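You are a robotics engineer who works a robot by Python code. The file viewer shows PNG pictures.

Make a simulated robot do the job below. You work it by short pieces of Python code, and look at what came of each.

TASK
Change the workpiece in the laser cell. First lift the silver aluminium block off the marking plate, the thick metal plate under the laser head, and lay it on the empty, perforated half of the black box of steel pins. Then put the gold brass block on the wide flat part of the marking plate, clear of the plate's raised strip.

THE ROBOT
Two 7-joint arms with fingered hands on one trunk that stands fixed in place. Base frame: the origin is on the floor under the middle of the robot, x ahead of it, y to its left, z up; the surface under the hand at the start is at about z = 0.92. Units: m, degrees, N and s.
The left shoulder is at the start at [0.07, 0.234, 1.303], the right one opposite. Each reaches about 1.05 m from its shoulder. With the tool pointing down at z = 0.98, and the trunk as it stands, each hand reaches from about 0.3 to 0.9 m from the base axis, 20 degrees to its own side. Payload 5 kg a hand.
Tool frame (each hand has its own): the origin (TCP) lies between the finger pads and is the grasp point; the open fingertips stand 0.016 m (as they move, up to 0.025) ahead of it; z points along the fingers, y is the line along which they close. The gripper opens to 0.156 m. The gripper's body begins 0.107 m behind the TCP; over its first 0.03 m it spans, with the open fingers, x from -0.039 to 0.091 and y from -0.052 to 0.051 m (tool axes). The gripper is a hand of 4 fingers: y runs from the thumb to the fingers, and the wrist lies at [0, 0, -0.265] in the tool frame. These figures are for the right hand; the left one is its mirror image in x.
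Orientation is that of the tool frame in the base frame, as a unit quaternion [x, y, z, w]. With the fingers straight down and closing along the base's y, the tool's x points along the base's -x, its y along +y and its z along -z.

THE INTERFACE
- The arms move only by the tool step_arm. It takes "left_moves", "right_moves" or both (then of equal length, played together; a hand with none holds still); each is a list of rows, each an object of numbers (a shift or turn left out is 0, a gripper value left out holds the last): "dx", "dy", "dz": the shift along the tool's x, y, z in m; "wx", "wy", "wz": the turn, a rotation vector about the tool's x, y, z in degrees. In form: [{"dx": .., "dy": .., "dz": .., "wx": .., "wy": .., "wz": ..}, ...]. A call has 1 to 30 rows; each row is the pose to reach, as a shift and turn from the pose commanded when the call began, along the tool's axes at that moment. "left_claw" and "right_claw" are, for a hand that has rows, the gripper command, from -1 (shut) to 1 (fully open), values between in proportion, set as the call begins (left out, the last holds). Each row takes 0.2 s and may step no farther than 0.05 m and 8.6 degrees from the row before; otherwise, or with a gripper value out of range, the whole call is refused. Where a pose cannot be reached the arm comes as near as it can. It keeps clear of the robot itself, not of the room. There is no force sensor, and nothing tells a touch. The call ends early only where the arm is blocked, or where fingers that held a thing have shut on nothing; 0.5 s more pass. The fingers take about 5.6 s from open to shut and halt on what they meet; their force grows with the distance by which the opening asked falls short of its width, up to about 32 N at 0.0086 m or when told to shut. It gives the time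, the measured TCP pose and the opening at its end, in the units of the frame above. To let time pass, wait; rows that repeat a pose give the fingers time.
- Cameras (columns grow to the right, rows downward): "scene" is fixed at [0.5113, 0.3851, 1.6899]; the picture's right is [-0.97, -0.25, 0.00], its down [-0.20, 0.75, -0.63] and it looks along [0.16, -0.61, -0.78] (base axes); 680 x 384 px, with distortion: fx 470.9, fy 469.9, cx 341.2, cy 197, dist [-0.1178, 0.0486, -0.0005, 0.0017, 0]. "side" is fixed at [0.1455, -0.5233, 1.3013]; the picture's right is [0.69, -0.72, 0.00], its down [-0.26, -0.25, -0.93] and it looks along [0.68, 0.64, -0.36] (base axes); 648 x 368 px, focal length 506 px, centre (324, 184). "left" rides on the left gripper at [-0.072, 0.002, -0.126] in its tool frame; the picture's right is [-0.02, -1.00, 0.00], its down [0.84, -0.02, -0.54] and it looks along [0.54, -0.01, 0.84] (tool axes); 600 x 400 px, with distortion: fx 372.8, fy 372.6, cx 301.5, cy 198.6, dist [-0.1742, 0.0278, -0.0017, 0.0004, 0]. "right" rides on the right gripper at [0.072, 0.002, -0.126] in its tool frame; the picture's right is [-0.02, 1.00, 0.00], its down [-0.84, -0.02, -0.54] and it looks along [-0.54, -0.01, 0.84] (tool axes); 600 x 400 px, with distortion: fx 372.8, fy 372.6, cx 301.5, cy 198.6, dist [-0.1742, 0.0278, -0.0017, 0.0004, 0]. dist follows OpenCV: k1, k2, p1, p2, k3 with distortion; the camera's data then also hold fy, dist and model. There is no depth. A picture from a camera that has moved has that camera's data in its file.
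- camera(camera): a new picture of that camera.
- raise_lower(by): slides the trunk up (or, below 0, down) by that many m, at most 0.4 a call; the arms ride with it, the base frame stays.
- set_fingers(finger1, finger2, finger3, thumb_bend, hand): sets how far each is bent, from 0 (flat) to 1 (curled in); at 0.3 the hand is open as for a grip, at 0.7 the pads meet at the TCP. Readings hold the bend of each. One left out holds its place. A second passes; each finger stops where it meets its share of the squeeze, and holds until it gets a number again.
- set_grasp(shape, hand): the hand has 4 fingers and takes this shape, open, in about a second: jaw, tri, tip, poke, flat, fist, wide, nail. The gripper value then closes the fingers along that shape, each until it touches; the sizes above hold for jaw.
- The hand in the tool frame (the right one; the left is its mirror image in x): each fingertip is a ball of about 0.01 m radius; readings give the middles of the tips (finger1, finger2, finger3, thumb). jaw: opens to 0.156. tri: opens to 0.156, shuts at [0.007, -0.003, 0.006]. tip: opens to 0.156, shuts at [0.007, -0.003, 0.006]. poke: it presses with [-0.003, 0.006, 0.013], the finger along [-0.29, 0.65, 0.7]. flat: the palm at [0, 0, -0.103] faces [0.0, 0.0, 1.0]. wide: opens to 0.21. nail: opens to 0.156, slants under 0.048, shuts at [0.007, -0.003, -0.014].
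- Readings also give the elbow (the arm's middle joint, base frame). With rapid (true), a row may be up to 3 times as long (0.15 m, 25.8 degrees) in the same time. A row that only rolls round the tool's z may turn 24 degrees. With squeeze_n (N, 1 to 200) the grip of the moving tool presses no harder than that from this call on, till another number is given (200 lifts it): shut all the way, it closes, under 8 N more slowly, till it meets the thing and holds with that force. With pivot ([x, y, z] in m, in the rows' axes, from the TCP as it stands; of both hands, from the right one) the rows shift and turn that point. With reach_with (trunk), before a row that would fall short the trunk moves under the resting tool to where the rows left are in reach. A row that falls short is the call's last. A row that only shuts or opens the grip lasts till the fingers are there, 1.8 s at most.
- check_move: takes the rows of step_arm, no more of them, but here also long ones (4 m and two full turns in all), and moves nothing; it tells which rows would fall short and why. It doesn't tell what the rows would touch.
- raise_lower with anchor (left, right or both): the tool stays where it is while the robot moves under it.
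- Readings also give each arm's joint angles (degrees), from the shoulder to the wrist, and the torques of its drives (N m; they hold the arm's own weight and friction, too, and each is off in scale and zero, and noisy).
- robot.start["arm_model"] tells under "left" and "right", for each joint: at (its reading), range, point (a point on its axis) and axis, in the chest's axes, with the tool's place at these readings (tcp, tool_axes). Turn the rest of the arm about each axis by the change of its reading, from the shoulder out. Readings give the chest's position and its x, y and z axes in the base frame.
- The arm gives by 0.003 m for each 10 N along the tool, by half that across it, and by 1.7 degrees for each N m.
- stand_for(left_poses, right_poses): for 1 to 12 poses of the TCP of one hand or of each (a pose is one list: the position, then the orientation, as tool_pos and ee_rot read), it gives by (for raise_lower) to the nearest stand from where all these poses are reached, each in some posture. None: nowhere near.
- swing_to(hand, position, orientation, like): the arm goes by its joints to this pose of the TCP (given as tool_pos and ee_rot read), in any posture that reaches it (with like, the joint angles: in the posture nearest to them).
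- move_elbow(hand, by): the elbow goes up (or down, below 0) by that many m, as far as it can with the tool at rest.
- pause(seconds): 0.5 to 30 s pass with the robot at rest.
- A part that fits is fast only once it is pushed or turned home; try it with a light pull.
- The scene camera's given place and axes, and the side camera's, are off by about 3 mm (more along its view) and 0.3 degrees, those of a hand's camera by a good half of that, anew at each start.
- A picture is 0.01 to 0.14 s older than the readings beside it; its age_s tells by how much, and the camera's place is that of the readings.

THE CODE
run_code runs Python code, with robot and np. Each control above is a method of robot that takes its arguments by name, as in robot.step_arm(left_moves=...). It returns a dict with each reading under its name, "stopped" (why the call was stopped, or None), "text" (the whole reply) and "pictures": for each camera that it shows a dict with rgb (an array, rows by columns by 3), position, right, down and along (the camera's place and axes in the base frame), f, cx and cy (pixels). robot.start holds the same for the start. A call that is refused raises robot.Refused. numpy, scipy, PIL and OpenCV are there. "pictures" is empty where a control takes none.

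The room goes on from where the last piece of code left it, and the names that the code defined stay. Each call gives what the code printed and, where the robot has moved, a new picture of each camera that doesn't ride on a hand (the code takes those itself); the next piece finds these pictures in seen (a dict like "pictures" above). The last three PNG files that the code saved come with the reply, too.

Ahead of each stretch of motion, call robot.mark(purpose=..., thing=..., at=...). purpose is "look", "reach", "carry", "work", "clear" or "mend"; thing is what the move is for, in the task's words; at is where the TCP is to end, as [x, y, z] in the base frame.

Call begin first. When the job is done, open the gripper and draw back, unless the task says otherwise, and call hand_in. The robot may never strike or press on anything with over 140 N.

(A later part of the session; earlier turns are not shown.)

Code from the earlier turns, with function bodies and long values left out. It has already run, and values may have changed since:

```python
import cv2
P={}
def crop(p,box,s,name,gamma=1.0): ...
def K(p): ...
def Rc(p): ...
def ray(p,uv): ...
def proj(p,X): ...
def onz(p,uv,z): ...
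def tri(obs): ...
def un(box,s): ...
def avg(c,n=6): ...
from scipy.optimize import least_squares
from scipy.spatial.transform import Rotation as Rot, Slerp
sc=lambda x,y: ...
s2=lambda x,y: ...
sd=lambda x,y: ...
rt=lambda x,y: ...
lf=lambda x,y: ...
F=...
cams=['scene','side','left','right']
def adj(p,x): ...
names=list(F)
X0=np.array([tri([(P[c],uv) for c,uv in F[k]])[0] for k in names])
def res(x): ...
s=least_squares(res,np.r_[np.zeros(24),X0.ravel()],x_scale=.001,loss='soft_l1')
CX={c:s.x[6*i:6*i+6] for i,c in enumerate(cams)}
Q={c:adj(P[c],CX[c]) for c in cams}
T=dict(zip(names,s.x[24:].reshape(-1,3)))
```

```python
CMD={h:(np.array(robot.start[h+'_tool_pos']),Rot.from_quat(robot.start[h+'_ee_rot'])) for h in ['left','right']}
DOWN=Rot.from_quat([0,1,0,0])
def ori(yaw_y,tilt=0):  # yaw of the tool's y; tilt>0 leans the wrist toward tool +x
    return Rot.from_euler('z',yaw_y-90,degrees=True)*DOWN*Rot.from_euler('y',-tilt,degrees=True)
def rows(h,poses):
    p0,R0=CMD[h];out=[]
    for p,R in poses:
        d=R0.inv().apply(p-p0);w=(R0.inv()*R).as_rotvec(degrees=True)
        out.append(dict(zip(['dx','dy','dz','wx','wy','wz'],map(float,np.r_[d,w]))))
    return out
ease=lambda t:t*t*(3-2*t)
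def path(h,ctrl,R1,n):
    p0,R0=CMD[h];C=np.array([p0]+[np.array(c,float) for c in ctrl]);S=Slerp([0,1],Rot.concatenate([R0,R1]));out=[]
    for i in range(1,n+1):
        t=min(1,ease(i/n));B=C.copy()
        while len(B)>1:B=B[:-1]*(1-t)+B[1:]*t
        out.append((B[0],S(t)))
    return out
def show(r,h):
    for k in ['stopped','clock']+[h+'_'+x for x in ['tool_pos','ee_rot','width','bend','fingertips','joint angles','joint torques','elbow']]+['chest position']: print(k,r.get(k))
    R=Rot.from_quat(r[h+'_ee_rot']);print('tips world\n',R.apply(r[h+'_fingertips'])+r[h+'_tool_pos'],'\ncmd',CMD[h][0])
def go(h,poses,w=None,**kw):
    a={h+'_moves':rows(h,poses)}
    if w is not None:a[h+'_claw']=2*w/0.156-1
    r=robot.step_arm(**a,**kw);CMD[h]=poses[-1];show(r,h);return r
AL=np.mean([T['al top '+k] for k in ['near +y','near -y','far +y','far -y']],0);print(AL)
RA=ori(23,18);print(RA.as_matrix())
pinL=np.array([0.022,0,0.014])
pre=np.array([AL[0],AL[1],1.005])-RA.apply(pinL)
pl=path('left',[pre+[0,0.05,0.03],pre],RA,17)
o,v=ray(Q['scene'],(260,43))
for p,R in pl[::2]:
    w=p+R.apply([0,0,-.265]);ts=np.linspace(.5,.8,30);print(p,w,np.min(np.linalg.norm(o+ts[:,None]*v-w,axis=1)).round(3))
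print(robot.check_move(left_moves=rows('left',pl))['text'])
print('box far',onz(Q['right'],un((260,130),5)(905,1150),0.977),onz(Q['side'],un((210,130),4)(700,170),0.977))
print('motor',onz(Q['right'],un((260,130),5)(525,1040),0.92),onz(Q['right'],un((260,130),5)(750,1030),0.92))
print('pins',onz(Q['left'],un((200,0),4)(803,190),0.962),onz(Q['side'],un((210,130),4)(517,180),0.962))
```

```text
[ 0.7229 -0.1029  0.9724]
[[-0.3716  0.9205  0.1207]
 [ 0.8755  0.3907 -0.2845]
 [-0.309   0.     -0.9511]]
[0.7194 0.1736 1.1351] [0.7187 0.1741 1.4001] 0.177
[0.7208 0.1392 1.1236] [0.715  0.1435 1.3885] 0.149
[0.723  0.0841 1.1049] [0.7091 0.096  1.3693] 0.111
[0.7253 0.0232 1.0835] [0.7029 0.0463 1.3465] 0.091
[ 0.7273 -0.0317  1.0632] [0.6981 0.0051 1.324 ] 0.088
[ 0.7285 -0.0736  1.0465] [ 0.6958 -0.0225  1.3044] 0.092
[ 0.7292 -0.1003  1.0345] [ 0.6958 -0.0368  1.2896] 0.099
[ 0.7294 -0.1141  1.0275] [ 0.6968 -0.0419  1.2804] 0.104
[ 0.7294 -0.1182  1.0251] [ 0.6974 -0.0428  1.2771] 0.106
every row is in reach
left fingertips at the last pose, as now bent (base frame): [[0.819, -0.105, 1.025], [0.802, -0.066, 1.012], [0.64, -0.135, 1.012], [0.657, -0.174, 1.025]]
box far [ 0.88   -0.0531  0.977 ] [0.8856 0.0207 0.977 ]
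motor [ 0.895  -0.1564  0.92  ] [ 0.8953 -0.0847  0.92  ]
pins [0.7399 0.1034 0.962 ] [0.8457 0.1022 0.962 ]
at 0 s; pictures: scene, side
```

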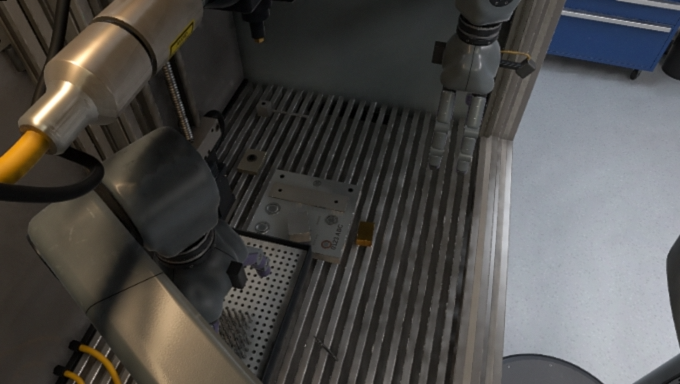

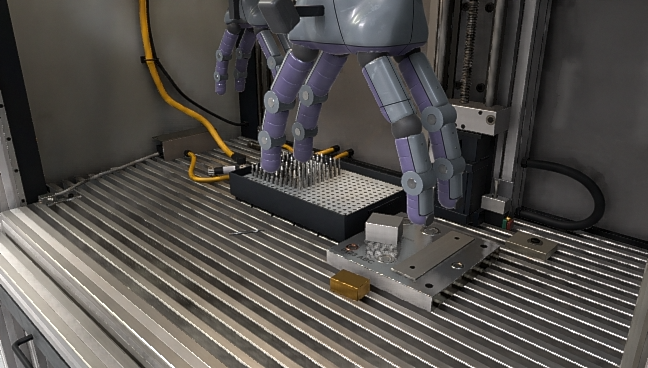

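```python
pl=path('left',[pre+[-0.01,0.14,0.012],pre],RA,18)
print(min(np.min(np.linalg.norm(o+ts[:,None]*v-(p+R.apply([0,0,-.265])),axis=1)) for p,R in pl))
gA=np.array([AL[0],AL[1],0.959])-RA.apply(pinL)
robot.mark(purpose='reach',thing='silver aluminium block',at=gA.tolist())
r=go('left',pl,w=0.066)
L1=avg('left',3);crop(L1,(0,0,600,400),2,'a.png',0.7)
```

```text
0.10624069525200905
stopped None
clock 4.0
left_tool_pos [0.7295, -0.1188, 1.0238]
left_ee_rot [0.544, 0.824, -0.086, 0.129]
left_width 0.0668
left_bend [0.53, 0.53, 0.53, 0.52]
left_fingertips [[-0.0216, 0.0421, 0.0051], [0.0223, 0.0418, 0.0062], [0.0222, -0.042, 0.006], [-0.023, -0.0435, 0.0058]]
left_joint angles [86.9, 12.2, -89.8, 56.5, -85.1, 71.6, -113.8]
left_joint torques [32.52, 0.95, 13.21, 2.21, 1.19, -0.29, -0.03]
left_elbow [0.4179, 0.2747, 1.2867]
chest position [0.0002, 0.0005, 1.3024]
tips world
 [[ 0.7769 -0.1226  1.0255]
 [ 0.7603 -0.0846  1.011 ]
 [ 0.6833 -0.1176  1.0113]
 [ 0.6988 -0.1577  1.0254]] 
cmd [ 0.7294 -0.1182  1.0251]
at 4 s; pictures: scene, side, a.png
```

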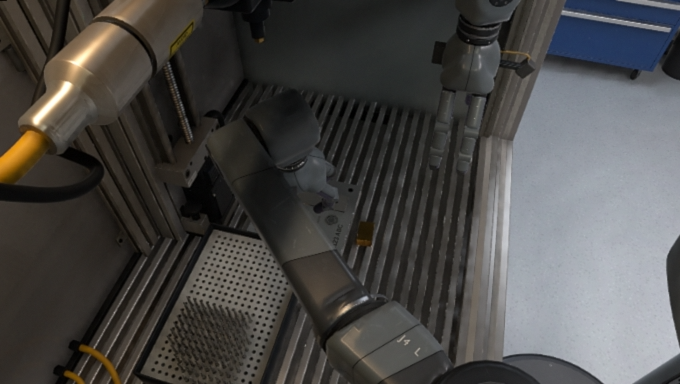

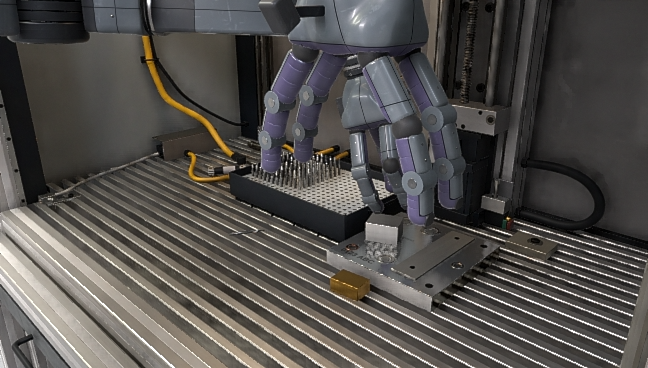

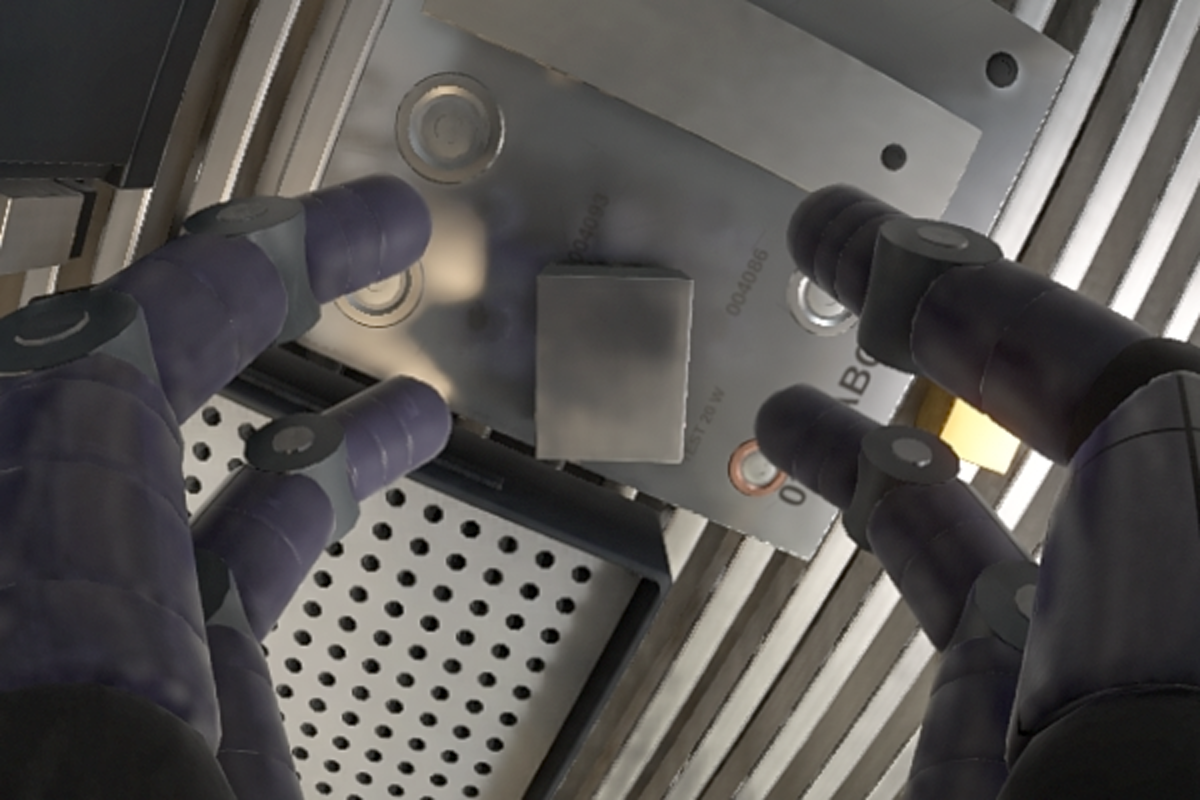

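```python
u2=un((0,0),2)
c=np.array([onz(L1,u2(*q),0.972) for q in [(538,275),(693,279),(683,462),(536,458)]]);print(c,c.mean(0))
print(np.degrees(np.arctan2(*(c[0]-c[1]+c[3]-c[2])[[1,0]])),np.linalg.norm(c[0]-c[1]),np.linalg.norm(c[1]-c[2]))
for k,q in [('hole near',(1002,69)),('strip hole near',(893,156)),('ring3',(449,128)),('perf 0',(581,574)),('perf 0,4',(433,513)),('box near -y top',(670,583))]:
    print(k,onz(L1,u2(*q),T[k][2]),T[k],tri([(L1,u2(*q))]+[(Q[c_],uv) for c_,uv in F[k]]))
camL=dict(L1);camL.update(position=np.array([-.072,.002,-.126]),right=np.array([-.0245,-.9997,0]),down=np.array([.8398,-.0207,-.5425]),along=np.array([.5423,-.0131,.8401]))
def onx(p,uv,x):
    o,v=ray(p,uv);return o+v*(x-o[0])/v[0]
for q in [(292,440),(246,450),(343,432)]: print('f2 dip',onx(camL,u2(*q),0.011))
print('tips px',proj(camL,np.array(r['left_fingertips']))*2)
print('f2 tip',onx(camL,u2(412,416),0.022),'f3',onx(camL,u2(794,423),0.022))
crop(seen['scene'],(120,200,320,384),6,'a.png',0.6)
crop(seen['side'],(320,130,460,270),8,'b.png',0.7)
```

```text
[[ 0.7486 -0.1223  0.972 ]
 [ 0.7115 -0.138   0.972 ]
 [ 0.6917 -0.0915  0.972 ]
 [ 0.7293 -0.0759  0.972 ]] [ 0.7203 -0.1069  0.972 ]
22.73483720003383 0.04028901789469181 0.05050674482821986
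hole near [ 0.6484 -0.2356  0.9423] [ 0.6521 -0.2307  0.9423] (array([ 0.6507, -0.2317,  0.9439]), [3.3, 2.5, 0.7, 0.8])
strip hole near [ 0.6689 -0.1952  0.9453] [ 0.672  -0.1904  0.9453] (array([ 0.6706, -0.1917,  0.9466]), [3.3, 2.3, 0.7, 0.9])
ring3 [ 0.7905 -0.1475  0.9418] [ 0.7919 -0.1436  0.9418] (array([ 0.7912, -0.1449,  0.9421]), [2.7, 1.5, 0.6, 1.3])
perf 0 [ 0.7011 -0.0424  0.9607] [ 0.704  -0.0405  0.9607] (array([ 0.7029, -0.0414,  0.9596]), [2.0, 1.3, 0.8])
perf 0,4 [ 0.75   -0.0433  0.9621] [ 0.7519 -0.0395  0.9621] (array([ 0.7515, -0.0415,  0.9594]), [1.4, 1.3, 0.1])
box near -y top [ 0.6802 -0.0585  0.9775] [ 0.6827 -0.057   0.9775] (array([ 0.6816, -0.0578,  0.9778]), [1.5, 1.4, 0.4])
f2 dip [ 0.011   0.0595 -0.0147]
f2 dip [ 0.011   0.0675 -0.0183]
f2 dip [ 0.011   0.0502 -0.0116]
tips px [[383.2291 239.5181]
 [411.2708 427.3887]
 [791.9442 435.2139]
 [836.6827 241.9398]]
f2 tip [0.022  0.0426 0.0104] f3 [ 0.022  -0.0433  0.0107]
at 4 s; pictures: a.png, b.png
```

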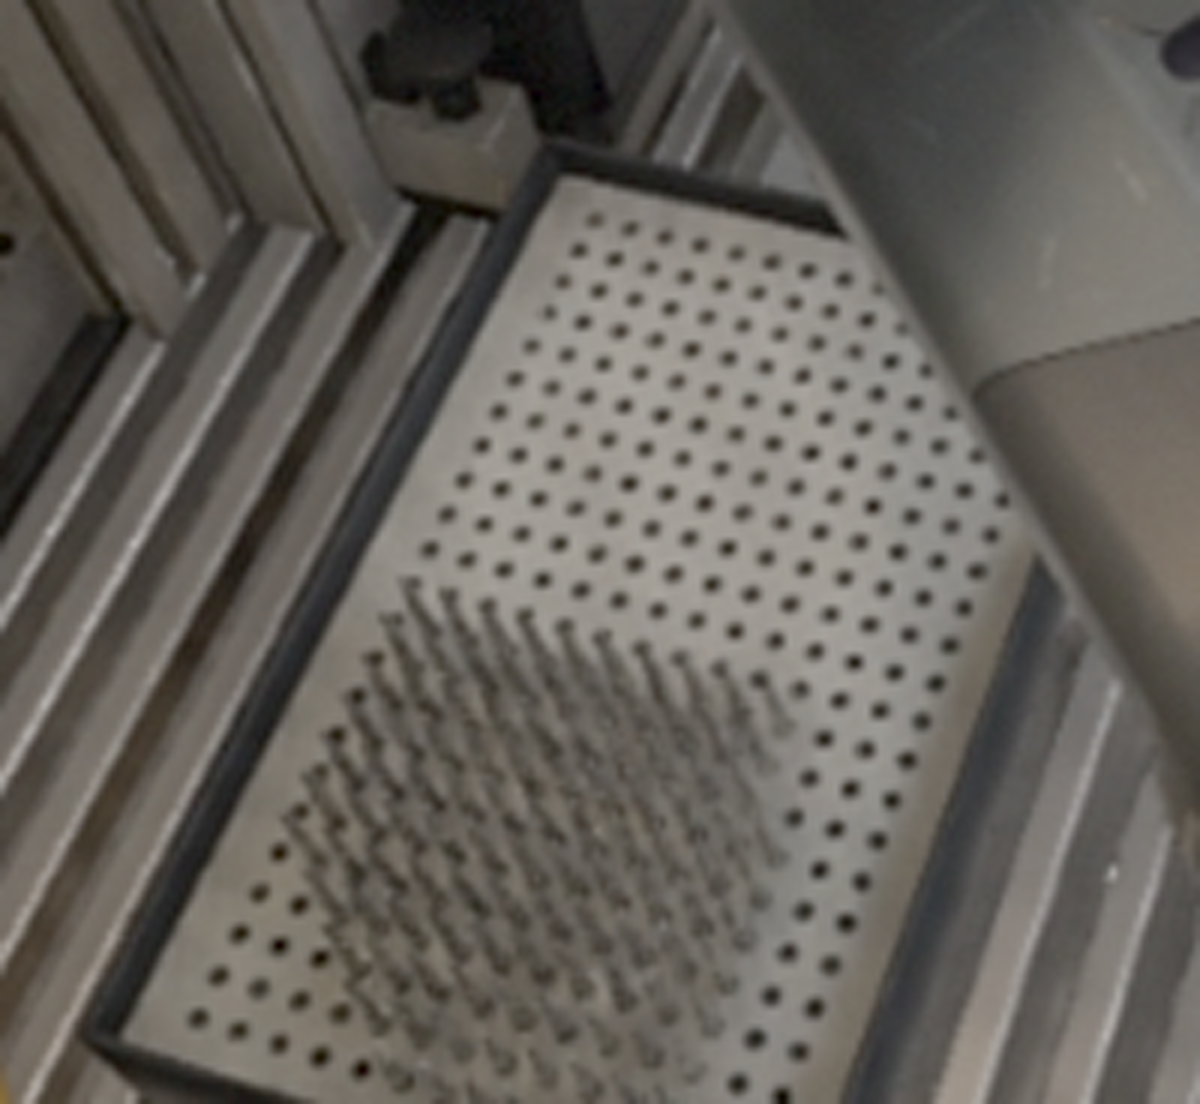

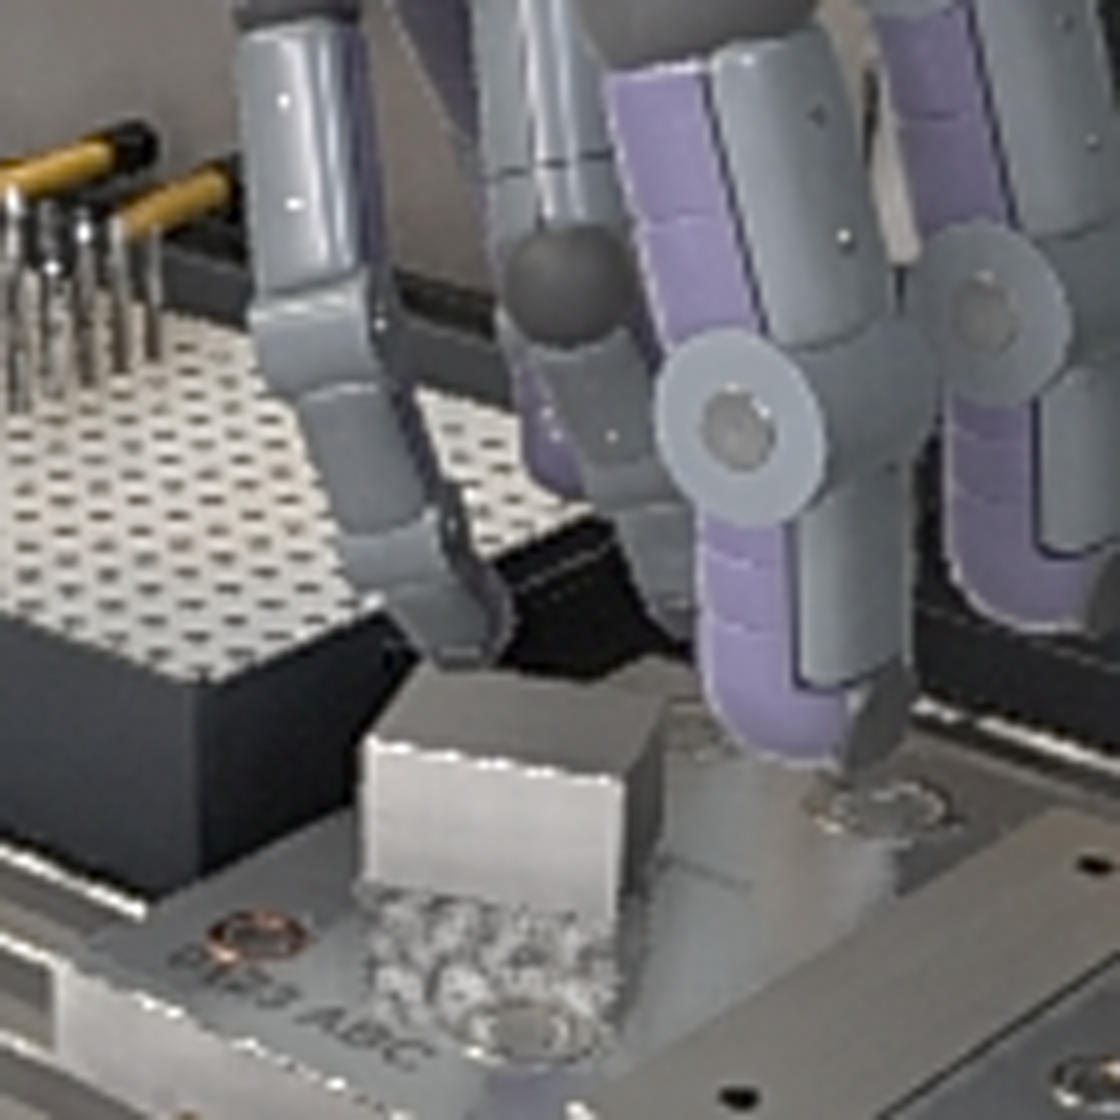

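```python
pinL=np.array([0.022,0,0.006])
RA=ori(22,12)
A0=np.array([0.7213,-0.1045,0.9615])
gA=A0-RA.apply(pinL)
robot.mark(purpose='reach',thing='silver aluminium block',at=gA.tolist())
r=go('left',path('left',[gA+[0,0,0.025],gA],RA,7),w=0.056)
L2=avg('left',2);crop(L2,(0,0,600,400),2,'a.png',0.7)
crop(avg('side',2),(320,150,460,290),7,'b.png',0.7)
```

```text
stopped None
clock 5.8
left_tool_pos [0.7286, -0.1243, 0.971]
left_ee_rot [0.555, 0.825, -0.06, 0.087]
left_width 0.0567
left_bend [0.56, 0.56, 0.56, 0.55]
left_fingertips [[-0.0226, 0.0387, 0.006], [0.0223, 0.0381, 0.0063], [0.0218, -0.0381, 0.0056], [-0.0216, -0.0382, 0.0059]]
left_joint angles [84.6, 6.1, -92.6, 48.5, -86.4, 73.1, -116.4]
left_joint torques [32.53, 0.2, 11.89, 1.8, 1.18, -0.29, -0.14]
left_elbow [0.4197, 0.2418, 1.268]
chest position [0.0001, 0.0006, 1.3024]
tips world
 [[ 0.7732 -0.1314  0.9698]
 [ 0.7562 -0.091   0.9601]
 [ 0.6857 -0.12    0.961 ]
 [ 0.7016 -0.1594  0.9699]] 
cmd [ 0.7289 -0.1233  0.9719]
at 6 s; pictures: scene, side, a.png, b.png
```

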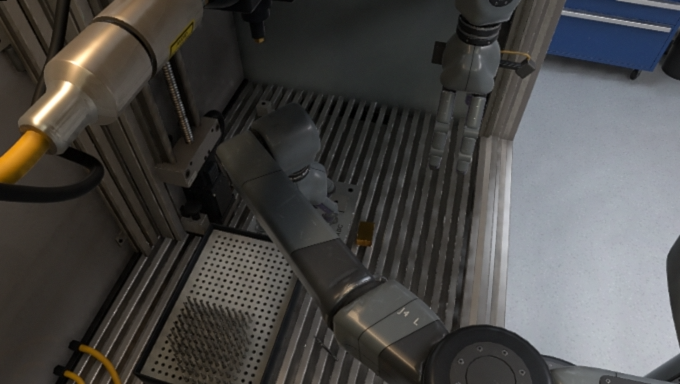

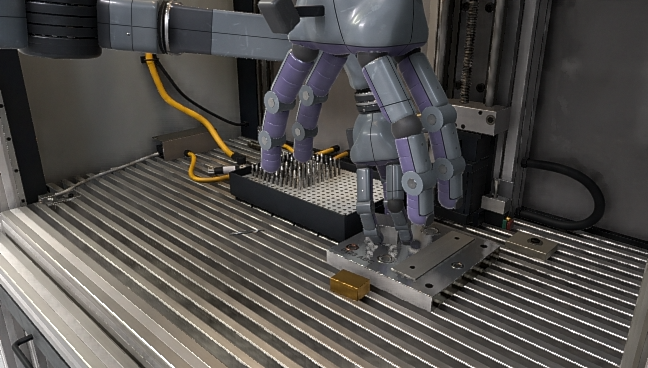

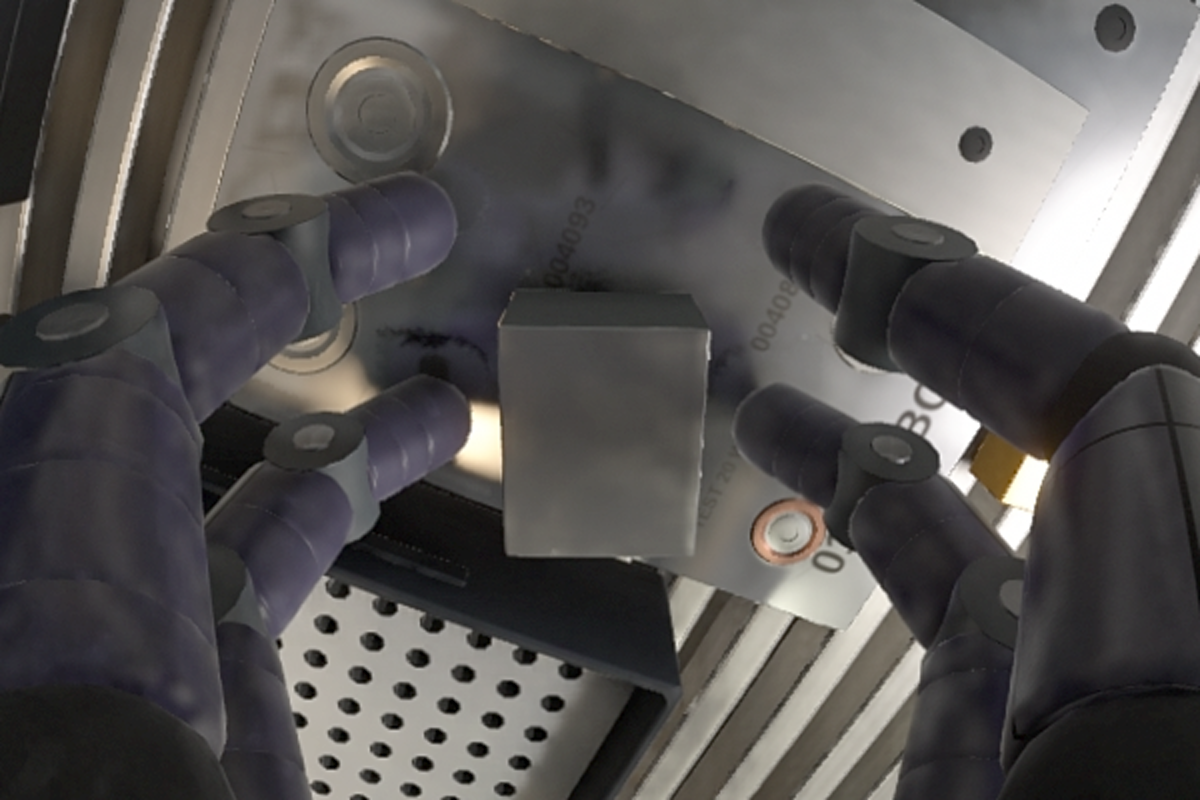

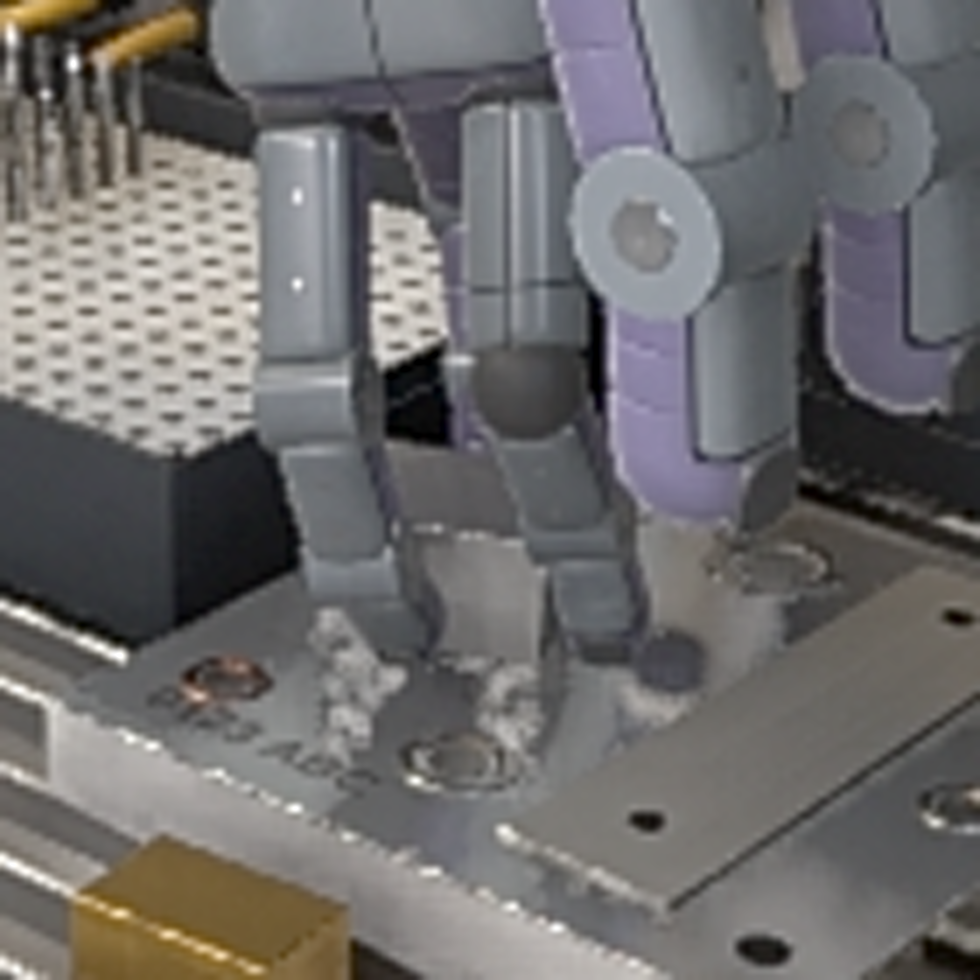

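```python
c=np.array([onz(L2,u2(*q),0.972) for q in [(499,324),(710,329),(693,556),(506,555)]]);print(c,c.mean(0))
r=go('left',[CMD['left']],w=0.028)
L3=avg('left',2);crop(L3,(0,0,600,400),2,'a.png',0.7)
print(r['text'])
```

```text
[[ 0.7476 -0.1219  0.972 ]
 [ 0.7108 -0.1367  0.972 ]
 [ 0.6916 -0.0903  0.972 ]
 [ 0.7285 -0.0747  0.972 ]] [ 0.7196 -0.1059  0.972 ]
stopped None
clock 7.1
left_tool_pos [0.7285, -0.1232, 0.9727]
left_ee_rot [0.555, 0.825, -0.06, 0.088]
left_width 0.0295
left_bend [0.64, 0.6, 0.6, 0.63]
left_fingertips [[-0.022, 0.0226, 0.0049], [0.0221, 0.0282, 0.0076], [0.022, -0.0281, 0.0075], [-0.0221, -0.0229, 0.0059]]
left_joint angles [84.6, 6.2, -92.6, 48.5, -86.4, 73.1, -116.4]
left_joint torques [31.97, -0.44, 11.44, 1.52, 1.34, -0.07, -0.2]
left_elbow [0.4197, 0.2418, 1.268]
chest position [-0.0003, 0.0006, 1.3025]
tips world
 [[ 0.7579 -0.1356  0.9725]
 [ 0.7471 -0.0941  0.9606]
 [ 0.695  -0.1153  0.9607]
 [ 0.7159 -0.153   0.9716]] 
cmd [ 0.7289 -0.1233  0.9719]
clock: 7.1
left_tool_pos: [0.7285, -0.1232, 0.9727]
left_ee_rot: [0.555, 0.825, -0.06, 0.088]
left_width: 0.0295
left_shape: jaw
left_bend: [0.64, 0.6, 0.6, 0.63]
left_fingertips: [[-0.022, 0.0226, 0.0049], [0.0221, 0.0282, 0.0076], [0.022, -0.0281, 0.0075], [-0.0221, -0.0229, 0.0059]]
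left_joint angles: [84.6, 6.2, -92.6, 48.5, -86.4, 73.1, -116.4]
left_joint torques: [31.97, -0.44, 11.44, 1.52, 1.34, -0.07, -0.2]
left_elbow: [0.4197, 0.2418, 1.268]
right_tool_pos: [0.4754, -0.2455, 1.1485]
right_ee_rot: [0.0, 1.0, 0.0, -0.001]
right_width: 0.156
right_shape: jaw
right_bend: [0.3, 0.3, 0.3, 0.3]
right_fingertips: [[0.0222, 0.0872, 0.0064], [-0.0218, 0.087, 0.0065], [-0.022, -0.0868, 0.0057], [0.022, -0.0872, 0.0057]]
right_joint angles: [-15.6, 125.4, 20.0, 117.4, -58.7, 75.9, 124.6]
right_joint torques: [16.82, 11.21, 10.85, -6.37, 1.21, 0.09, -0.01]
right_elbow: [0.1575, -0.5127, 1.5008]
left joints allow a turn about the tool's z of: [50.0, -290.0]
trunk travel left (down, up): [-0.688, 0.252]
chest position: [-0.0003, 0.0006, 1.3025]
chest axes: [[1.0, 0.0001, 0.0001], [-0.0001, 1.0, 0.0], [-0.0001, 0.0, 1.0]]
at 7 s; pictures: scene, side, a.png
```

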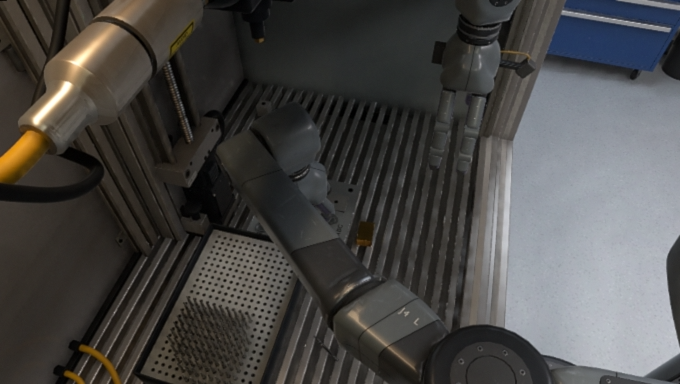

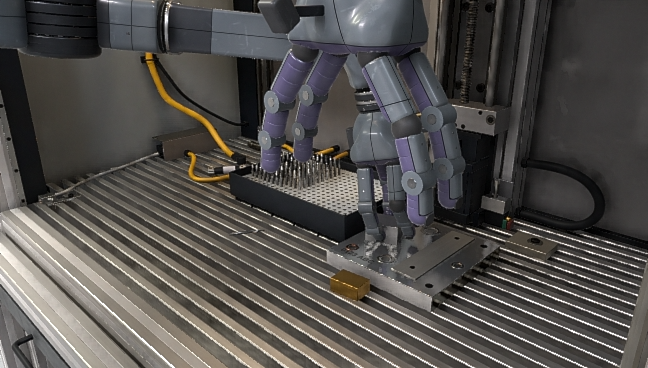

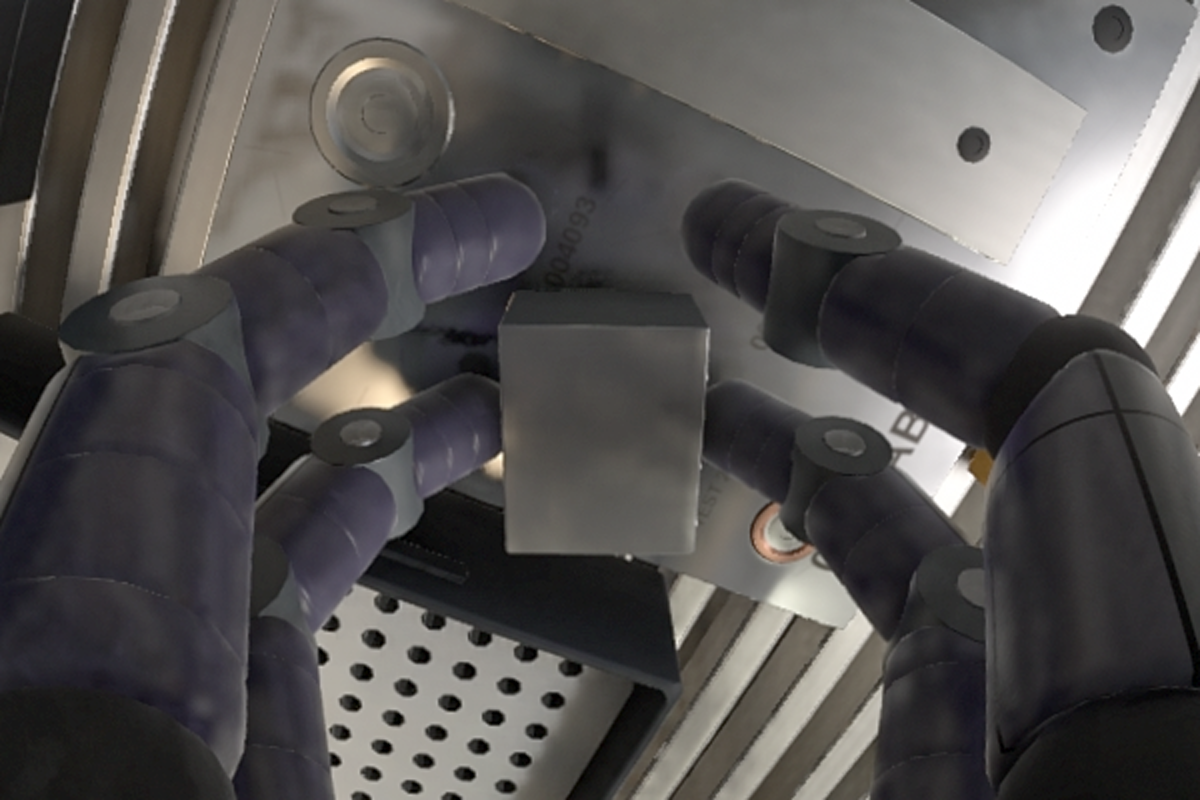

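```python
A1=np.array([0.775,0.033,A0[2]+0.019])
pA=A1-RA.apply(pinL)
robot.mark(purpose='carry',thing='silver aluminium block',at=pA.tolist())
r=go('left',path('left',[gA+[0,0,0.04],gA+[0.002,0.012,0.055]],RA,6))
L4=avg('left',2);crop(L4,(0,0,600,400),2,'a.png',0.7)
crop(avg('side',2),(300,130,440,270),7,'b.png',0.7)
```

```text
stopped None
clock 8.8
left_tool_pos [0.7306, -0.1115, 1.0244]
left_ee_rot [0.555, 0.825, -0.061, 0.088]
left_width 0.0286
left_bend [0.63, 0.61, 0.61, 0.63]
left_fingertips [[-0.0225, 0.0241, 0.006], [0.0222, 0.0266, 0.0077], [0.0217, -0.0265, 0.0065], [-0.022, -0.0235, 0.0075]]
left_joint angles [88.3, 8.4, -90.9, 51.0, -85.2, 77.0, -115.9]
left_joint torques [32.93, 0.76, 12.96, 0.79, 1.42, -0.12, -0.17]
left_elbow [0.4249, 0.2482, 1.2912]
chest position [0.0004, 0.0003, 1.3024]
tips world
 [[ 0.7617 -0.124   1.0233]
 [ 0.7477 -0.0829  1.0121]
 [ 0.6986 -0.1031  1.0135]
 [ 0.7175 -0.1417  1.0218]] 
cmd [ 0.7309 -0.1113  1.0269]
at 9 s; pictures: scene, side, a.png, b.png
```

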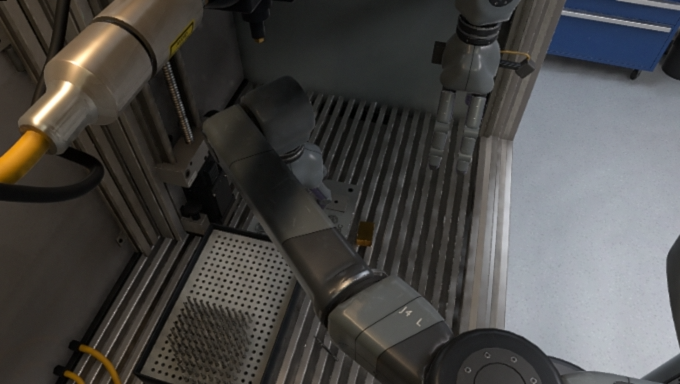

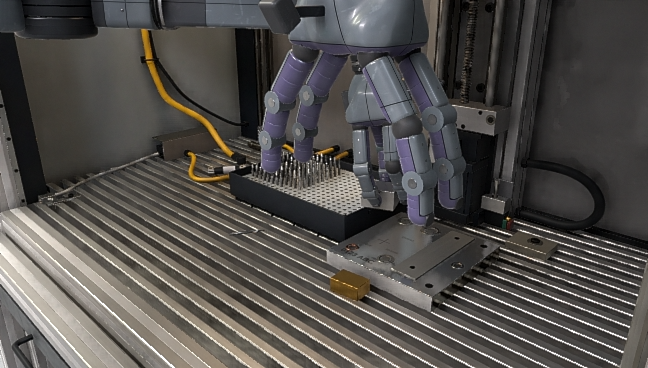

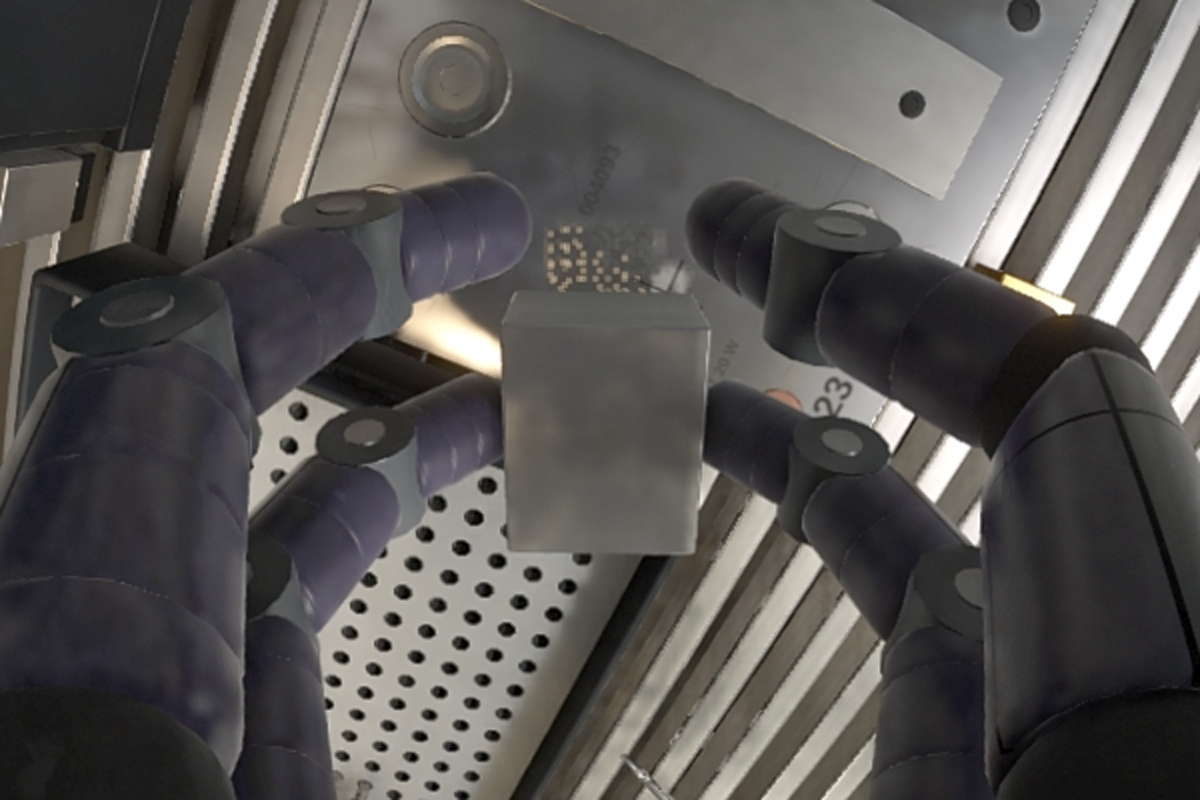

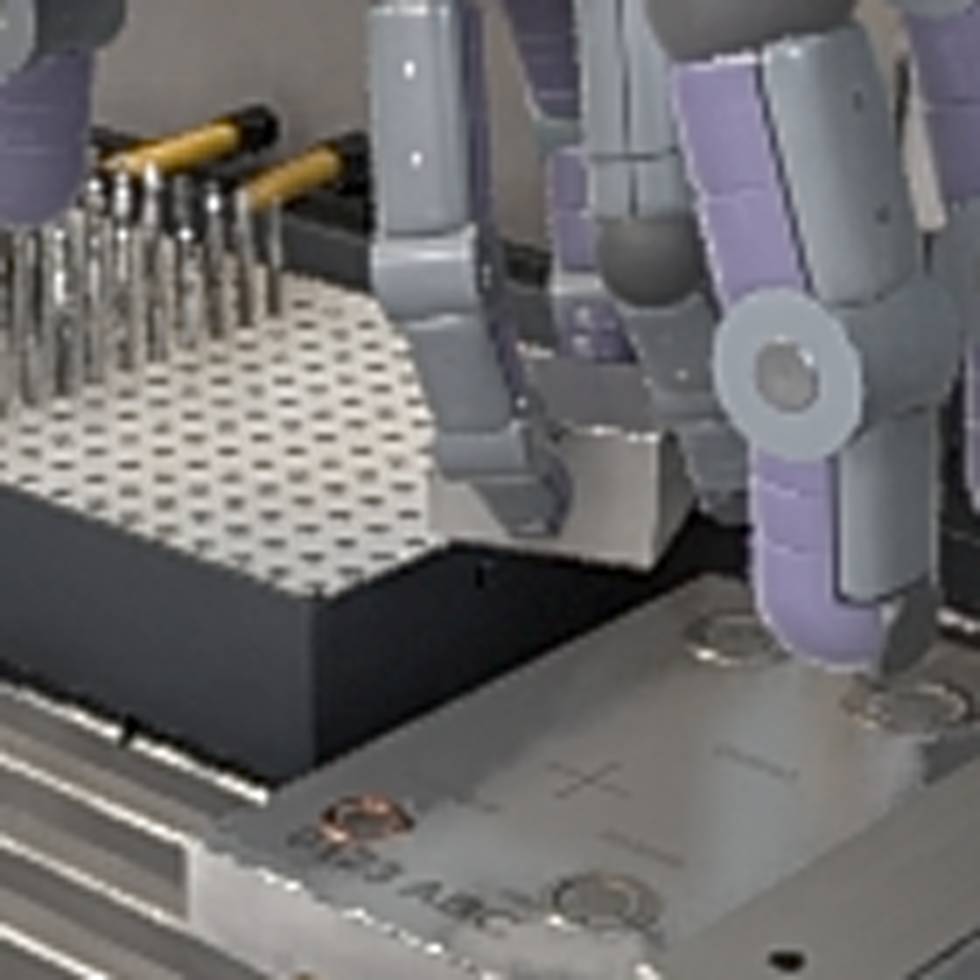

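```python
A1=np.array([0.772,0.028,A0[2]+0.0185])
pA=A1-RA.apply(pinL)
p0=CMD['left'][0]
pl=path('left',[p0+[0.025,0.08,0.006],[pA[0],pA[1],1.04],[pA[0],pA[1],1.02],pA],RA,13)
for p,R in pl: print(p+RA.apply(pinL))
robot.mark(purpose='carry',thing='silver aluminium block',at=pA.tolist())
r=go('left',pl)
L5=avg('left',2);crop(L5,(0,0,600,400),2,'a.png',0.7)
S5=avg('side',3);crop(S5,(280,130,420,270),7,'b.png',0.7)
```

```text
[ 0.725  -0.0872  1.0169]
[ 0.7296 -0.0731  1.018 ]
[ 0.7365 -0.0536  1.0196]
[ 0.7446 -0.0323  1.0211]
[ 0.7528 -0.0124  1.0216]
[0.76   0.0039 1.0204]
[0.7656 0.0156 1.0168]
[0.7691 0.0227 1.0108]
[0.771  0.0262 1.0031]
[0.7718 0.0276 0.9948]
[0.772  0.028  0.9873]
[0.772 0.028 0.982]
[0.772 0.028 0.98 ]
stopped None
clock 11.9
left_tool_pos [0.7792, 0.0089, 0.9906]
left_ee_rot [0.556, 0.825, -0.06, 0.087]
left_width 0.0286
left_bend [0.63, 0.61, 0.61, 0.63]
left_fingertips [[-0.0225, 0.0241, 0.006], [0.0215, 0.0266, 0.0066], [0.0215, -0.0256, 0.0068], [-0.022, -0.0235, 0.0075]]
left_joint angles [85.8, 17.4, -91.9, 48.3, -83.3, 75.3, -128.2]
left_joint torques [32.83, 0.53, 10.72, 1.04, 1.1, 0.26, -0.08]
left_elbow [0.4144, 0.3059, 1.2767]
chest position [-0.0006, 0.0008, 1.3041]
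tips world
 [[ 0.8103 -0.0036  0.9894]
 [ 0.7965  0.0371  0.9796]
 [ 0.7481  0.0174  0.9795]
 [ 0.7661 -0.0213  0.9879]] 
cmd [0.7796 0.0092 0.9904]
at 12 s; pictures: scene, side, a.png, b.png
```

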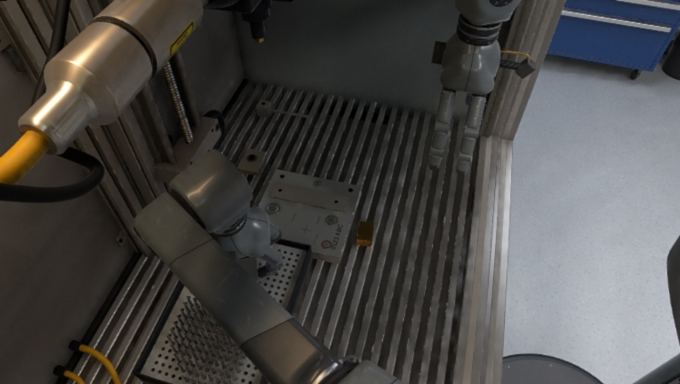

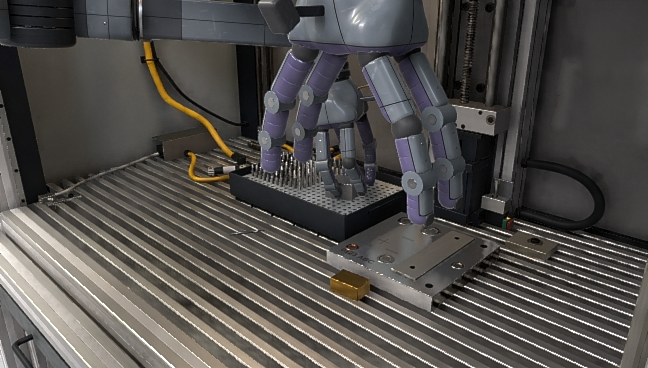

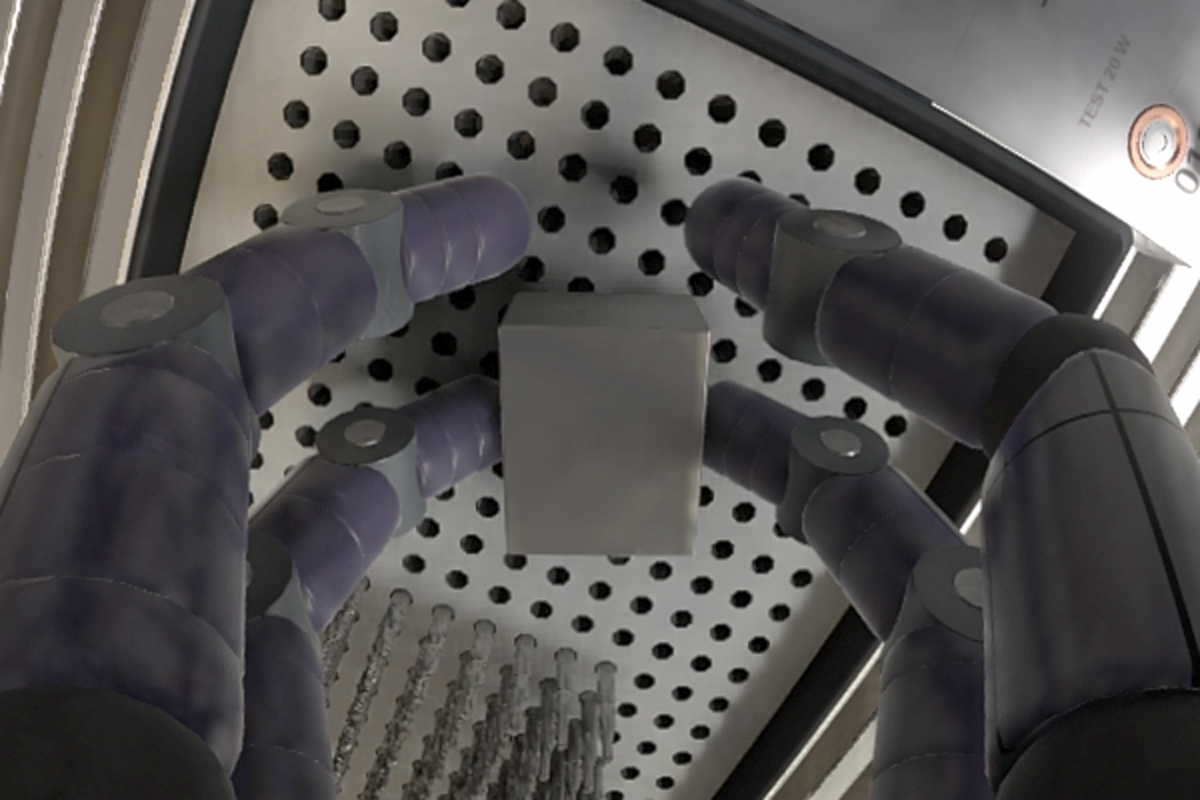

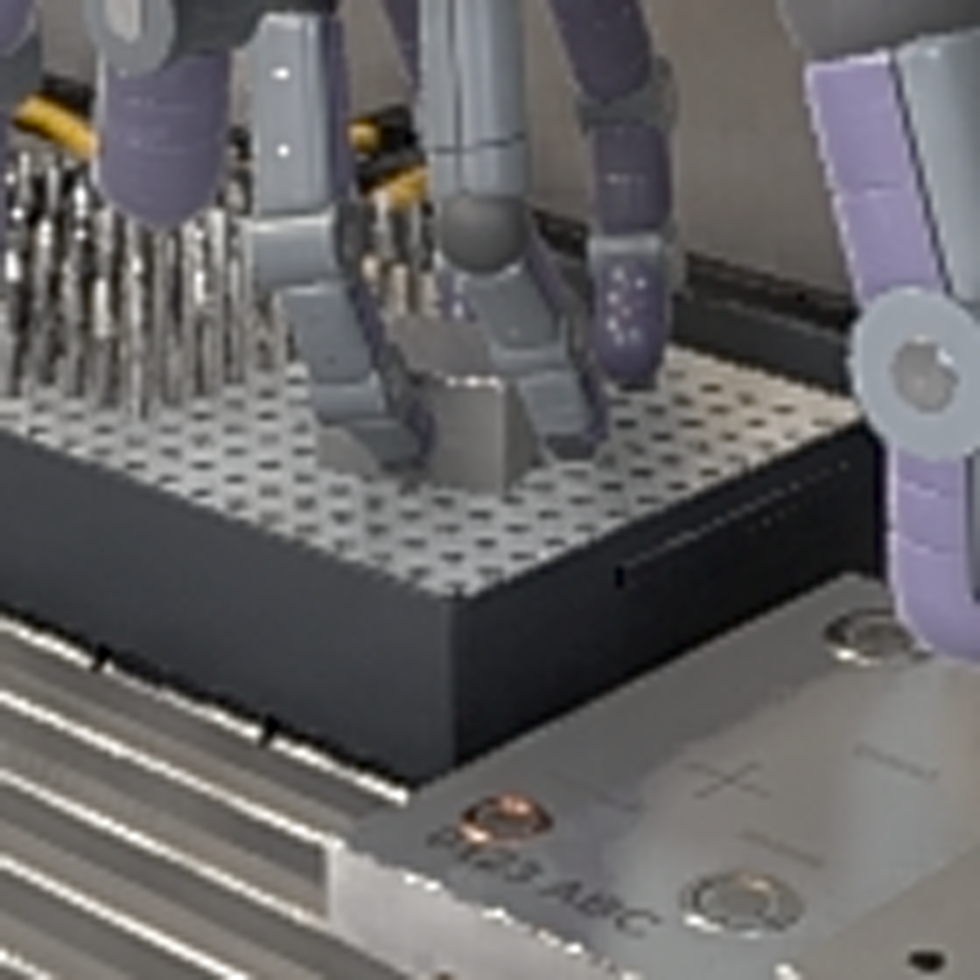

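```python
for z in [0.959,0.961,0.963]:
    a=onz(L5,u2(995,249),z);b=onz(L5,u2(511,13),z)
    e=onz(L5,u2(516,292),z);f=onz(L5,u2(692,295),z)
    print(z,a,np.linalg.norm(a-b)/10,np.linalg.norm(e-f))
print('on plate',np.linalg.norm(onz(L2,u2(514,289),.942)-onz(L2,u2(692,294),.942)))
print(tri([(L5,u2(995,249)),(L1,u2(581,574)),(P['left'],lf(1396,411)[1])]))
print(tri([(L5,u2(820,157)),(L1,u2(433,513)),(P['left'],lf(1457,199)[1])]))
print(tri([(L5,u2(1158,141)),(L1,u2(757,467)),(L2,u2(789,531))]))
Sc=adj(avg('scene',4),CX['scene']);crop(Sc,(240,160,390,270),8,'a.png',0.6)
```

```text
0.959 [ 0.7004 -0.0447  0.959 ] 0.012299008707359036 0.04062163655840588
0.961 [ 0.7016 -0.0446  0.961 ] 0.012153112993155493 0.040139766611093676
0.963 [ 0.7027 -0.0444  0.963 ] 0.012007217278951947 0.039657896663781673
on plate 0.04031354737362486
(array([ 0.7025, -0.0433,  0.9608]), [1.5, 1.4, 2.3])
(array([ 0.7508, -0.0432,  0.9603]), [1.5, 1.0, 1.7])
(array([ 0.6622, -0.0921,  0.9447]), [1.0, 0.2, 0.8])
at 12 s; pictures: a.png
```

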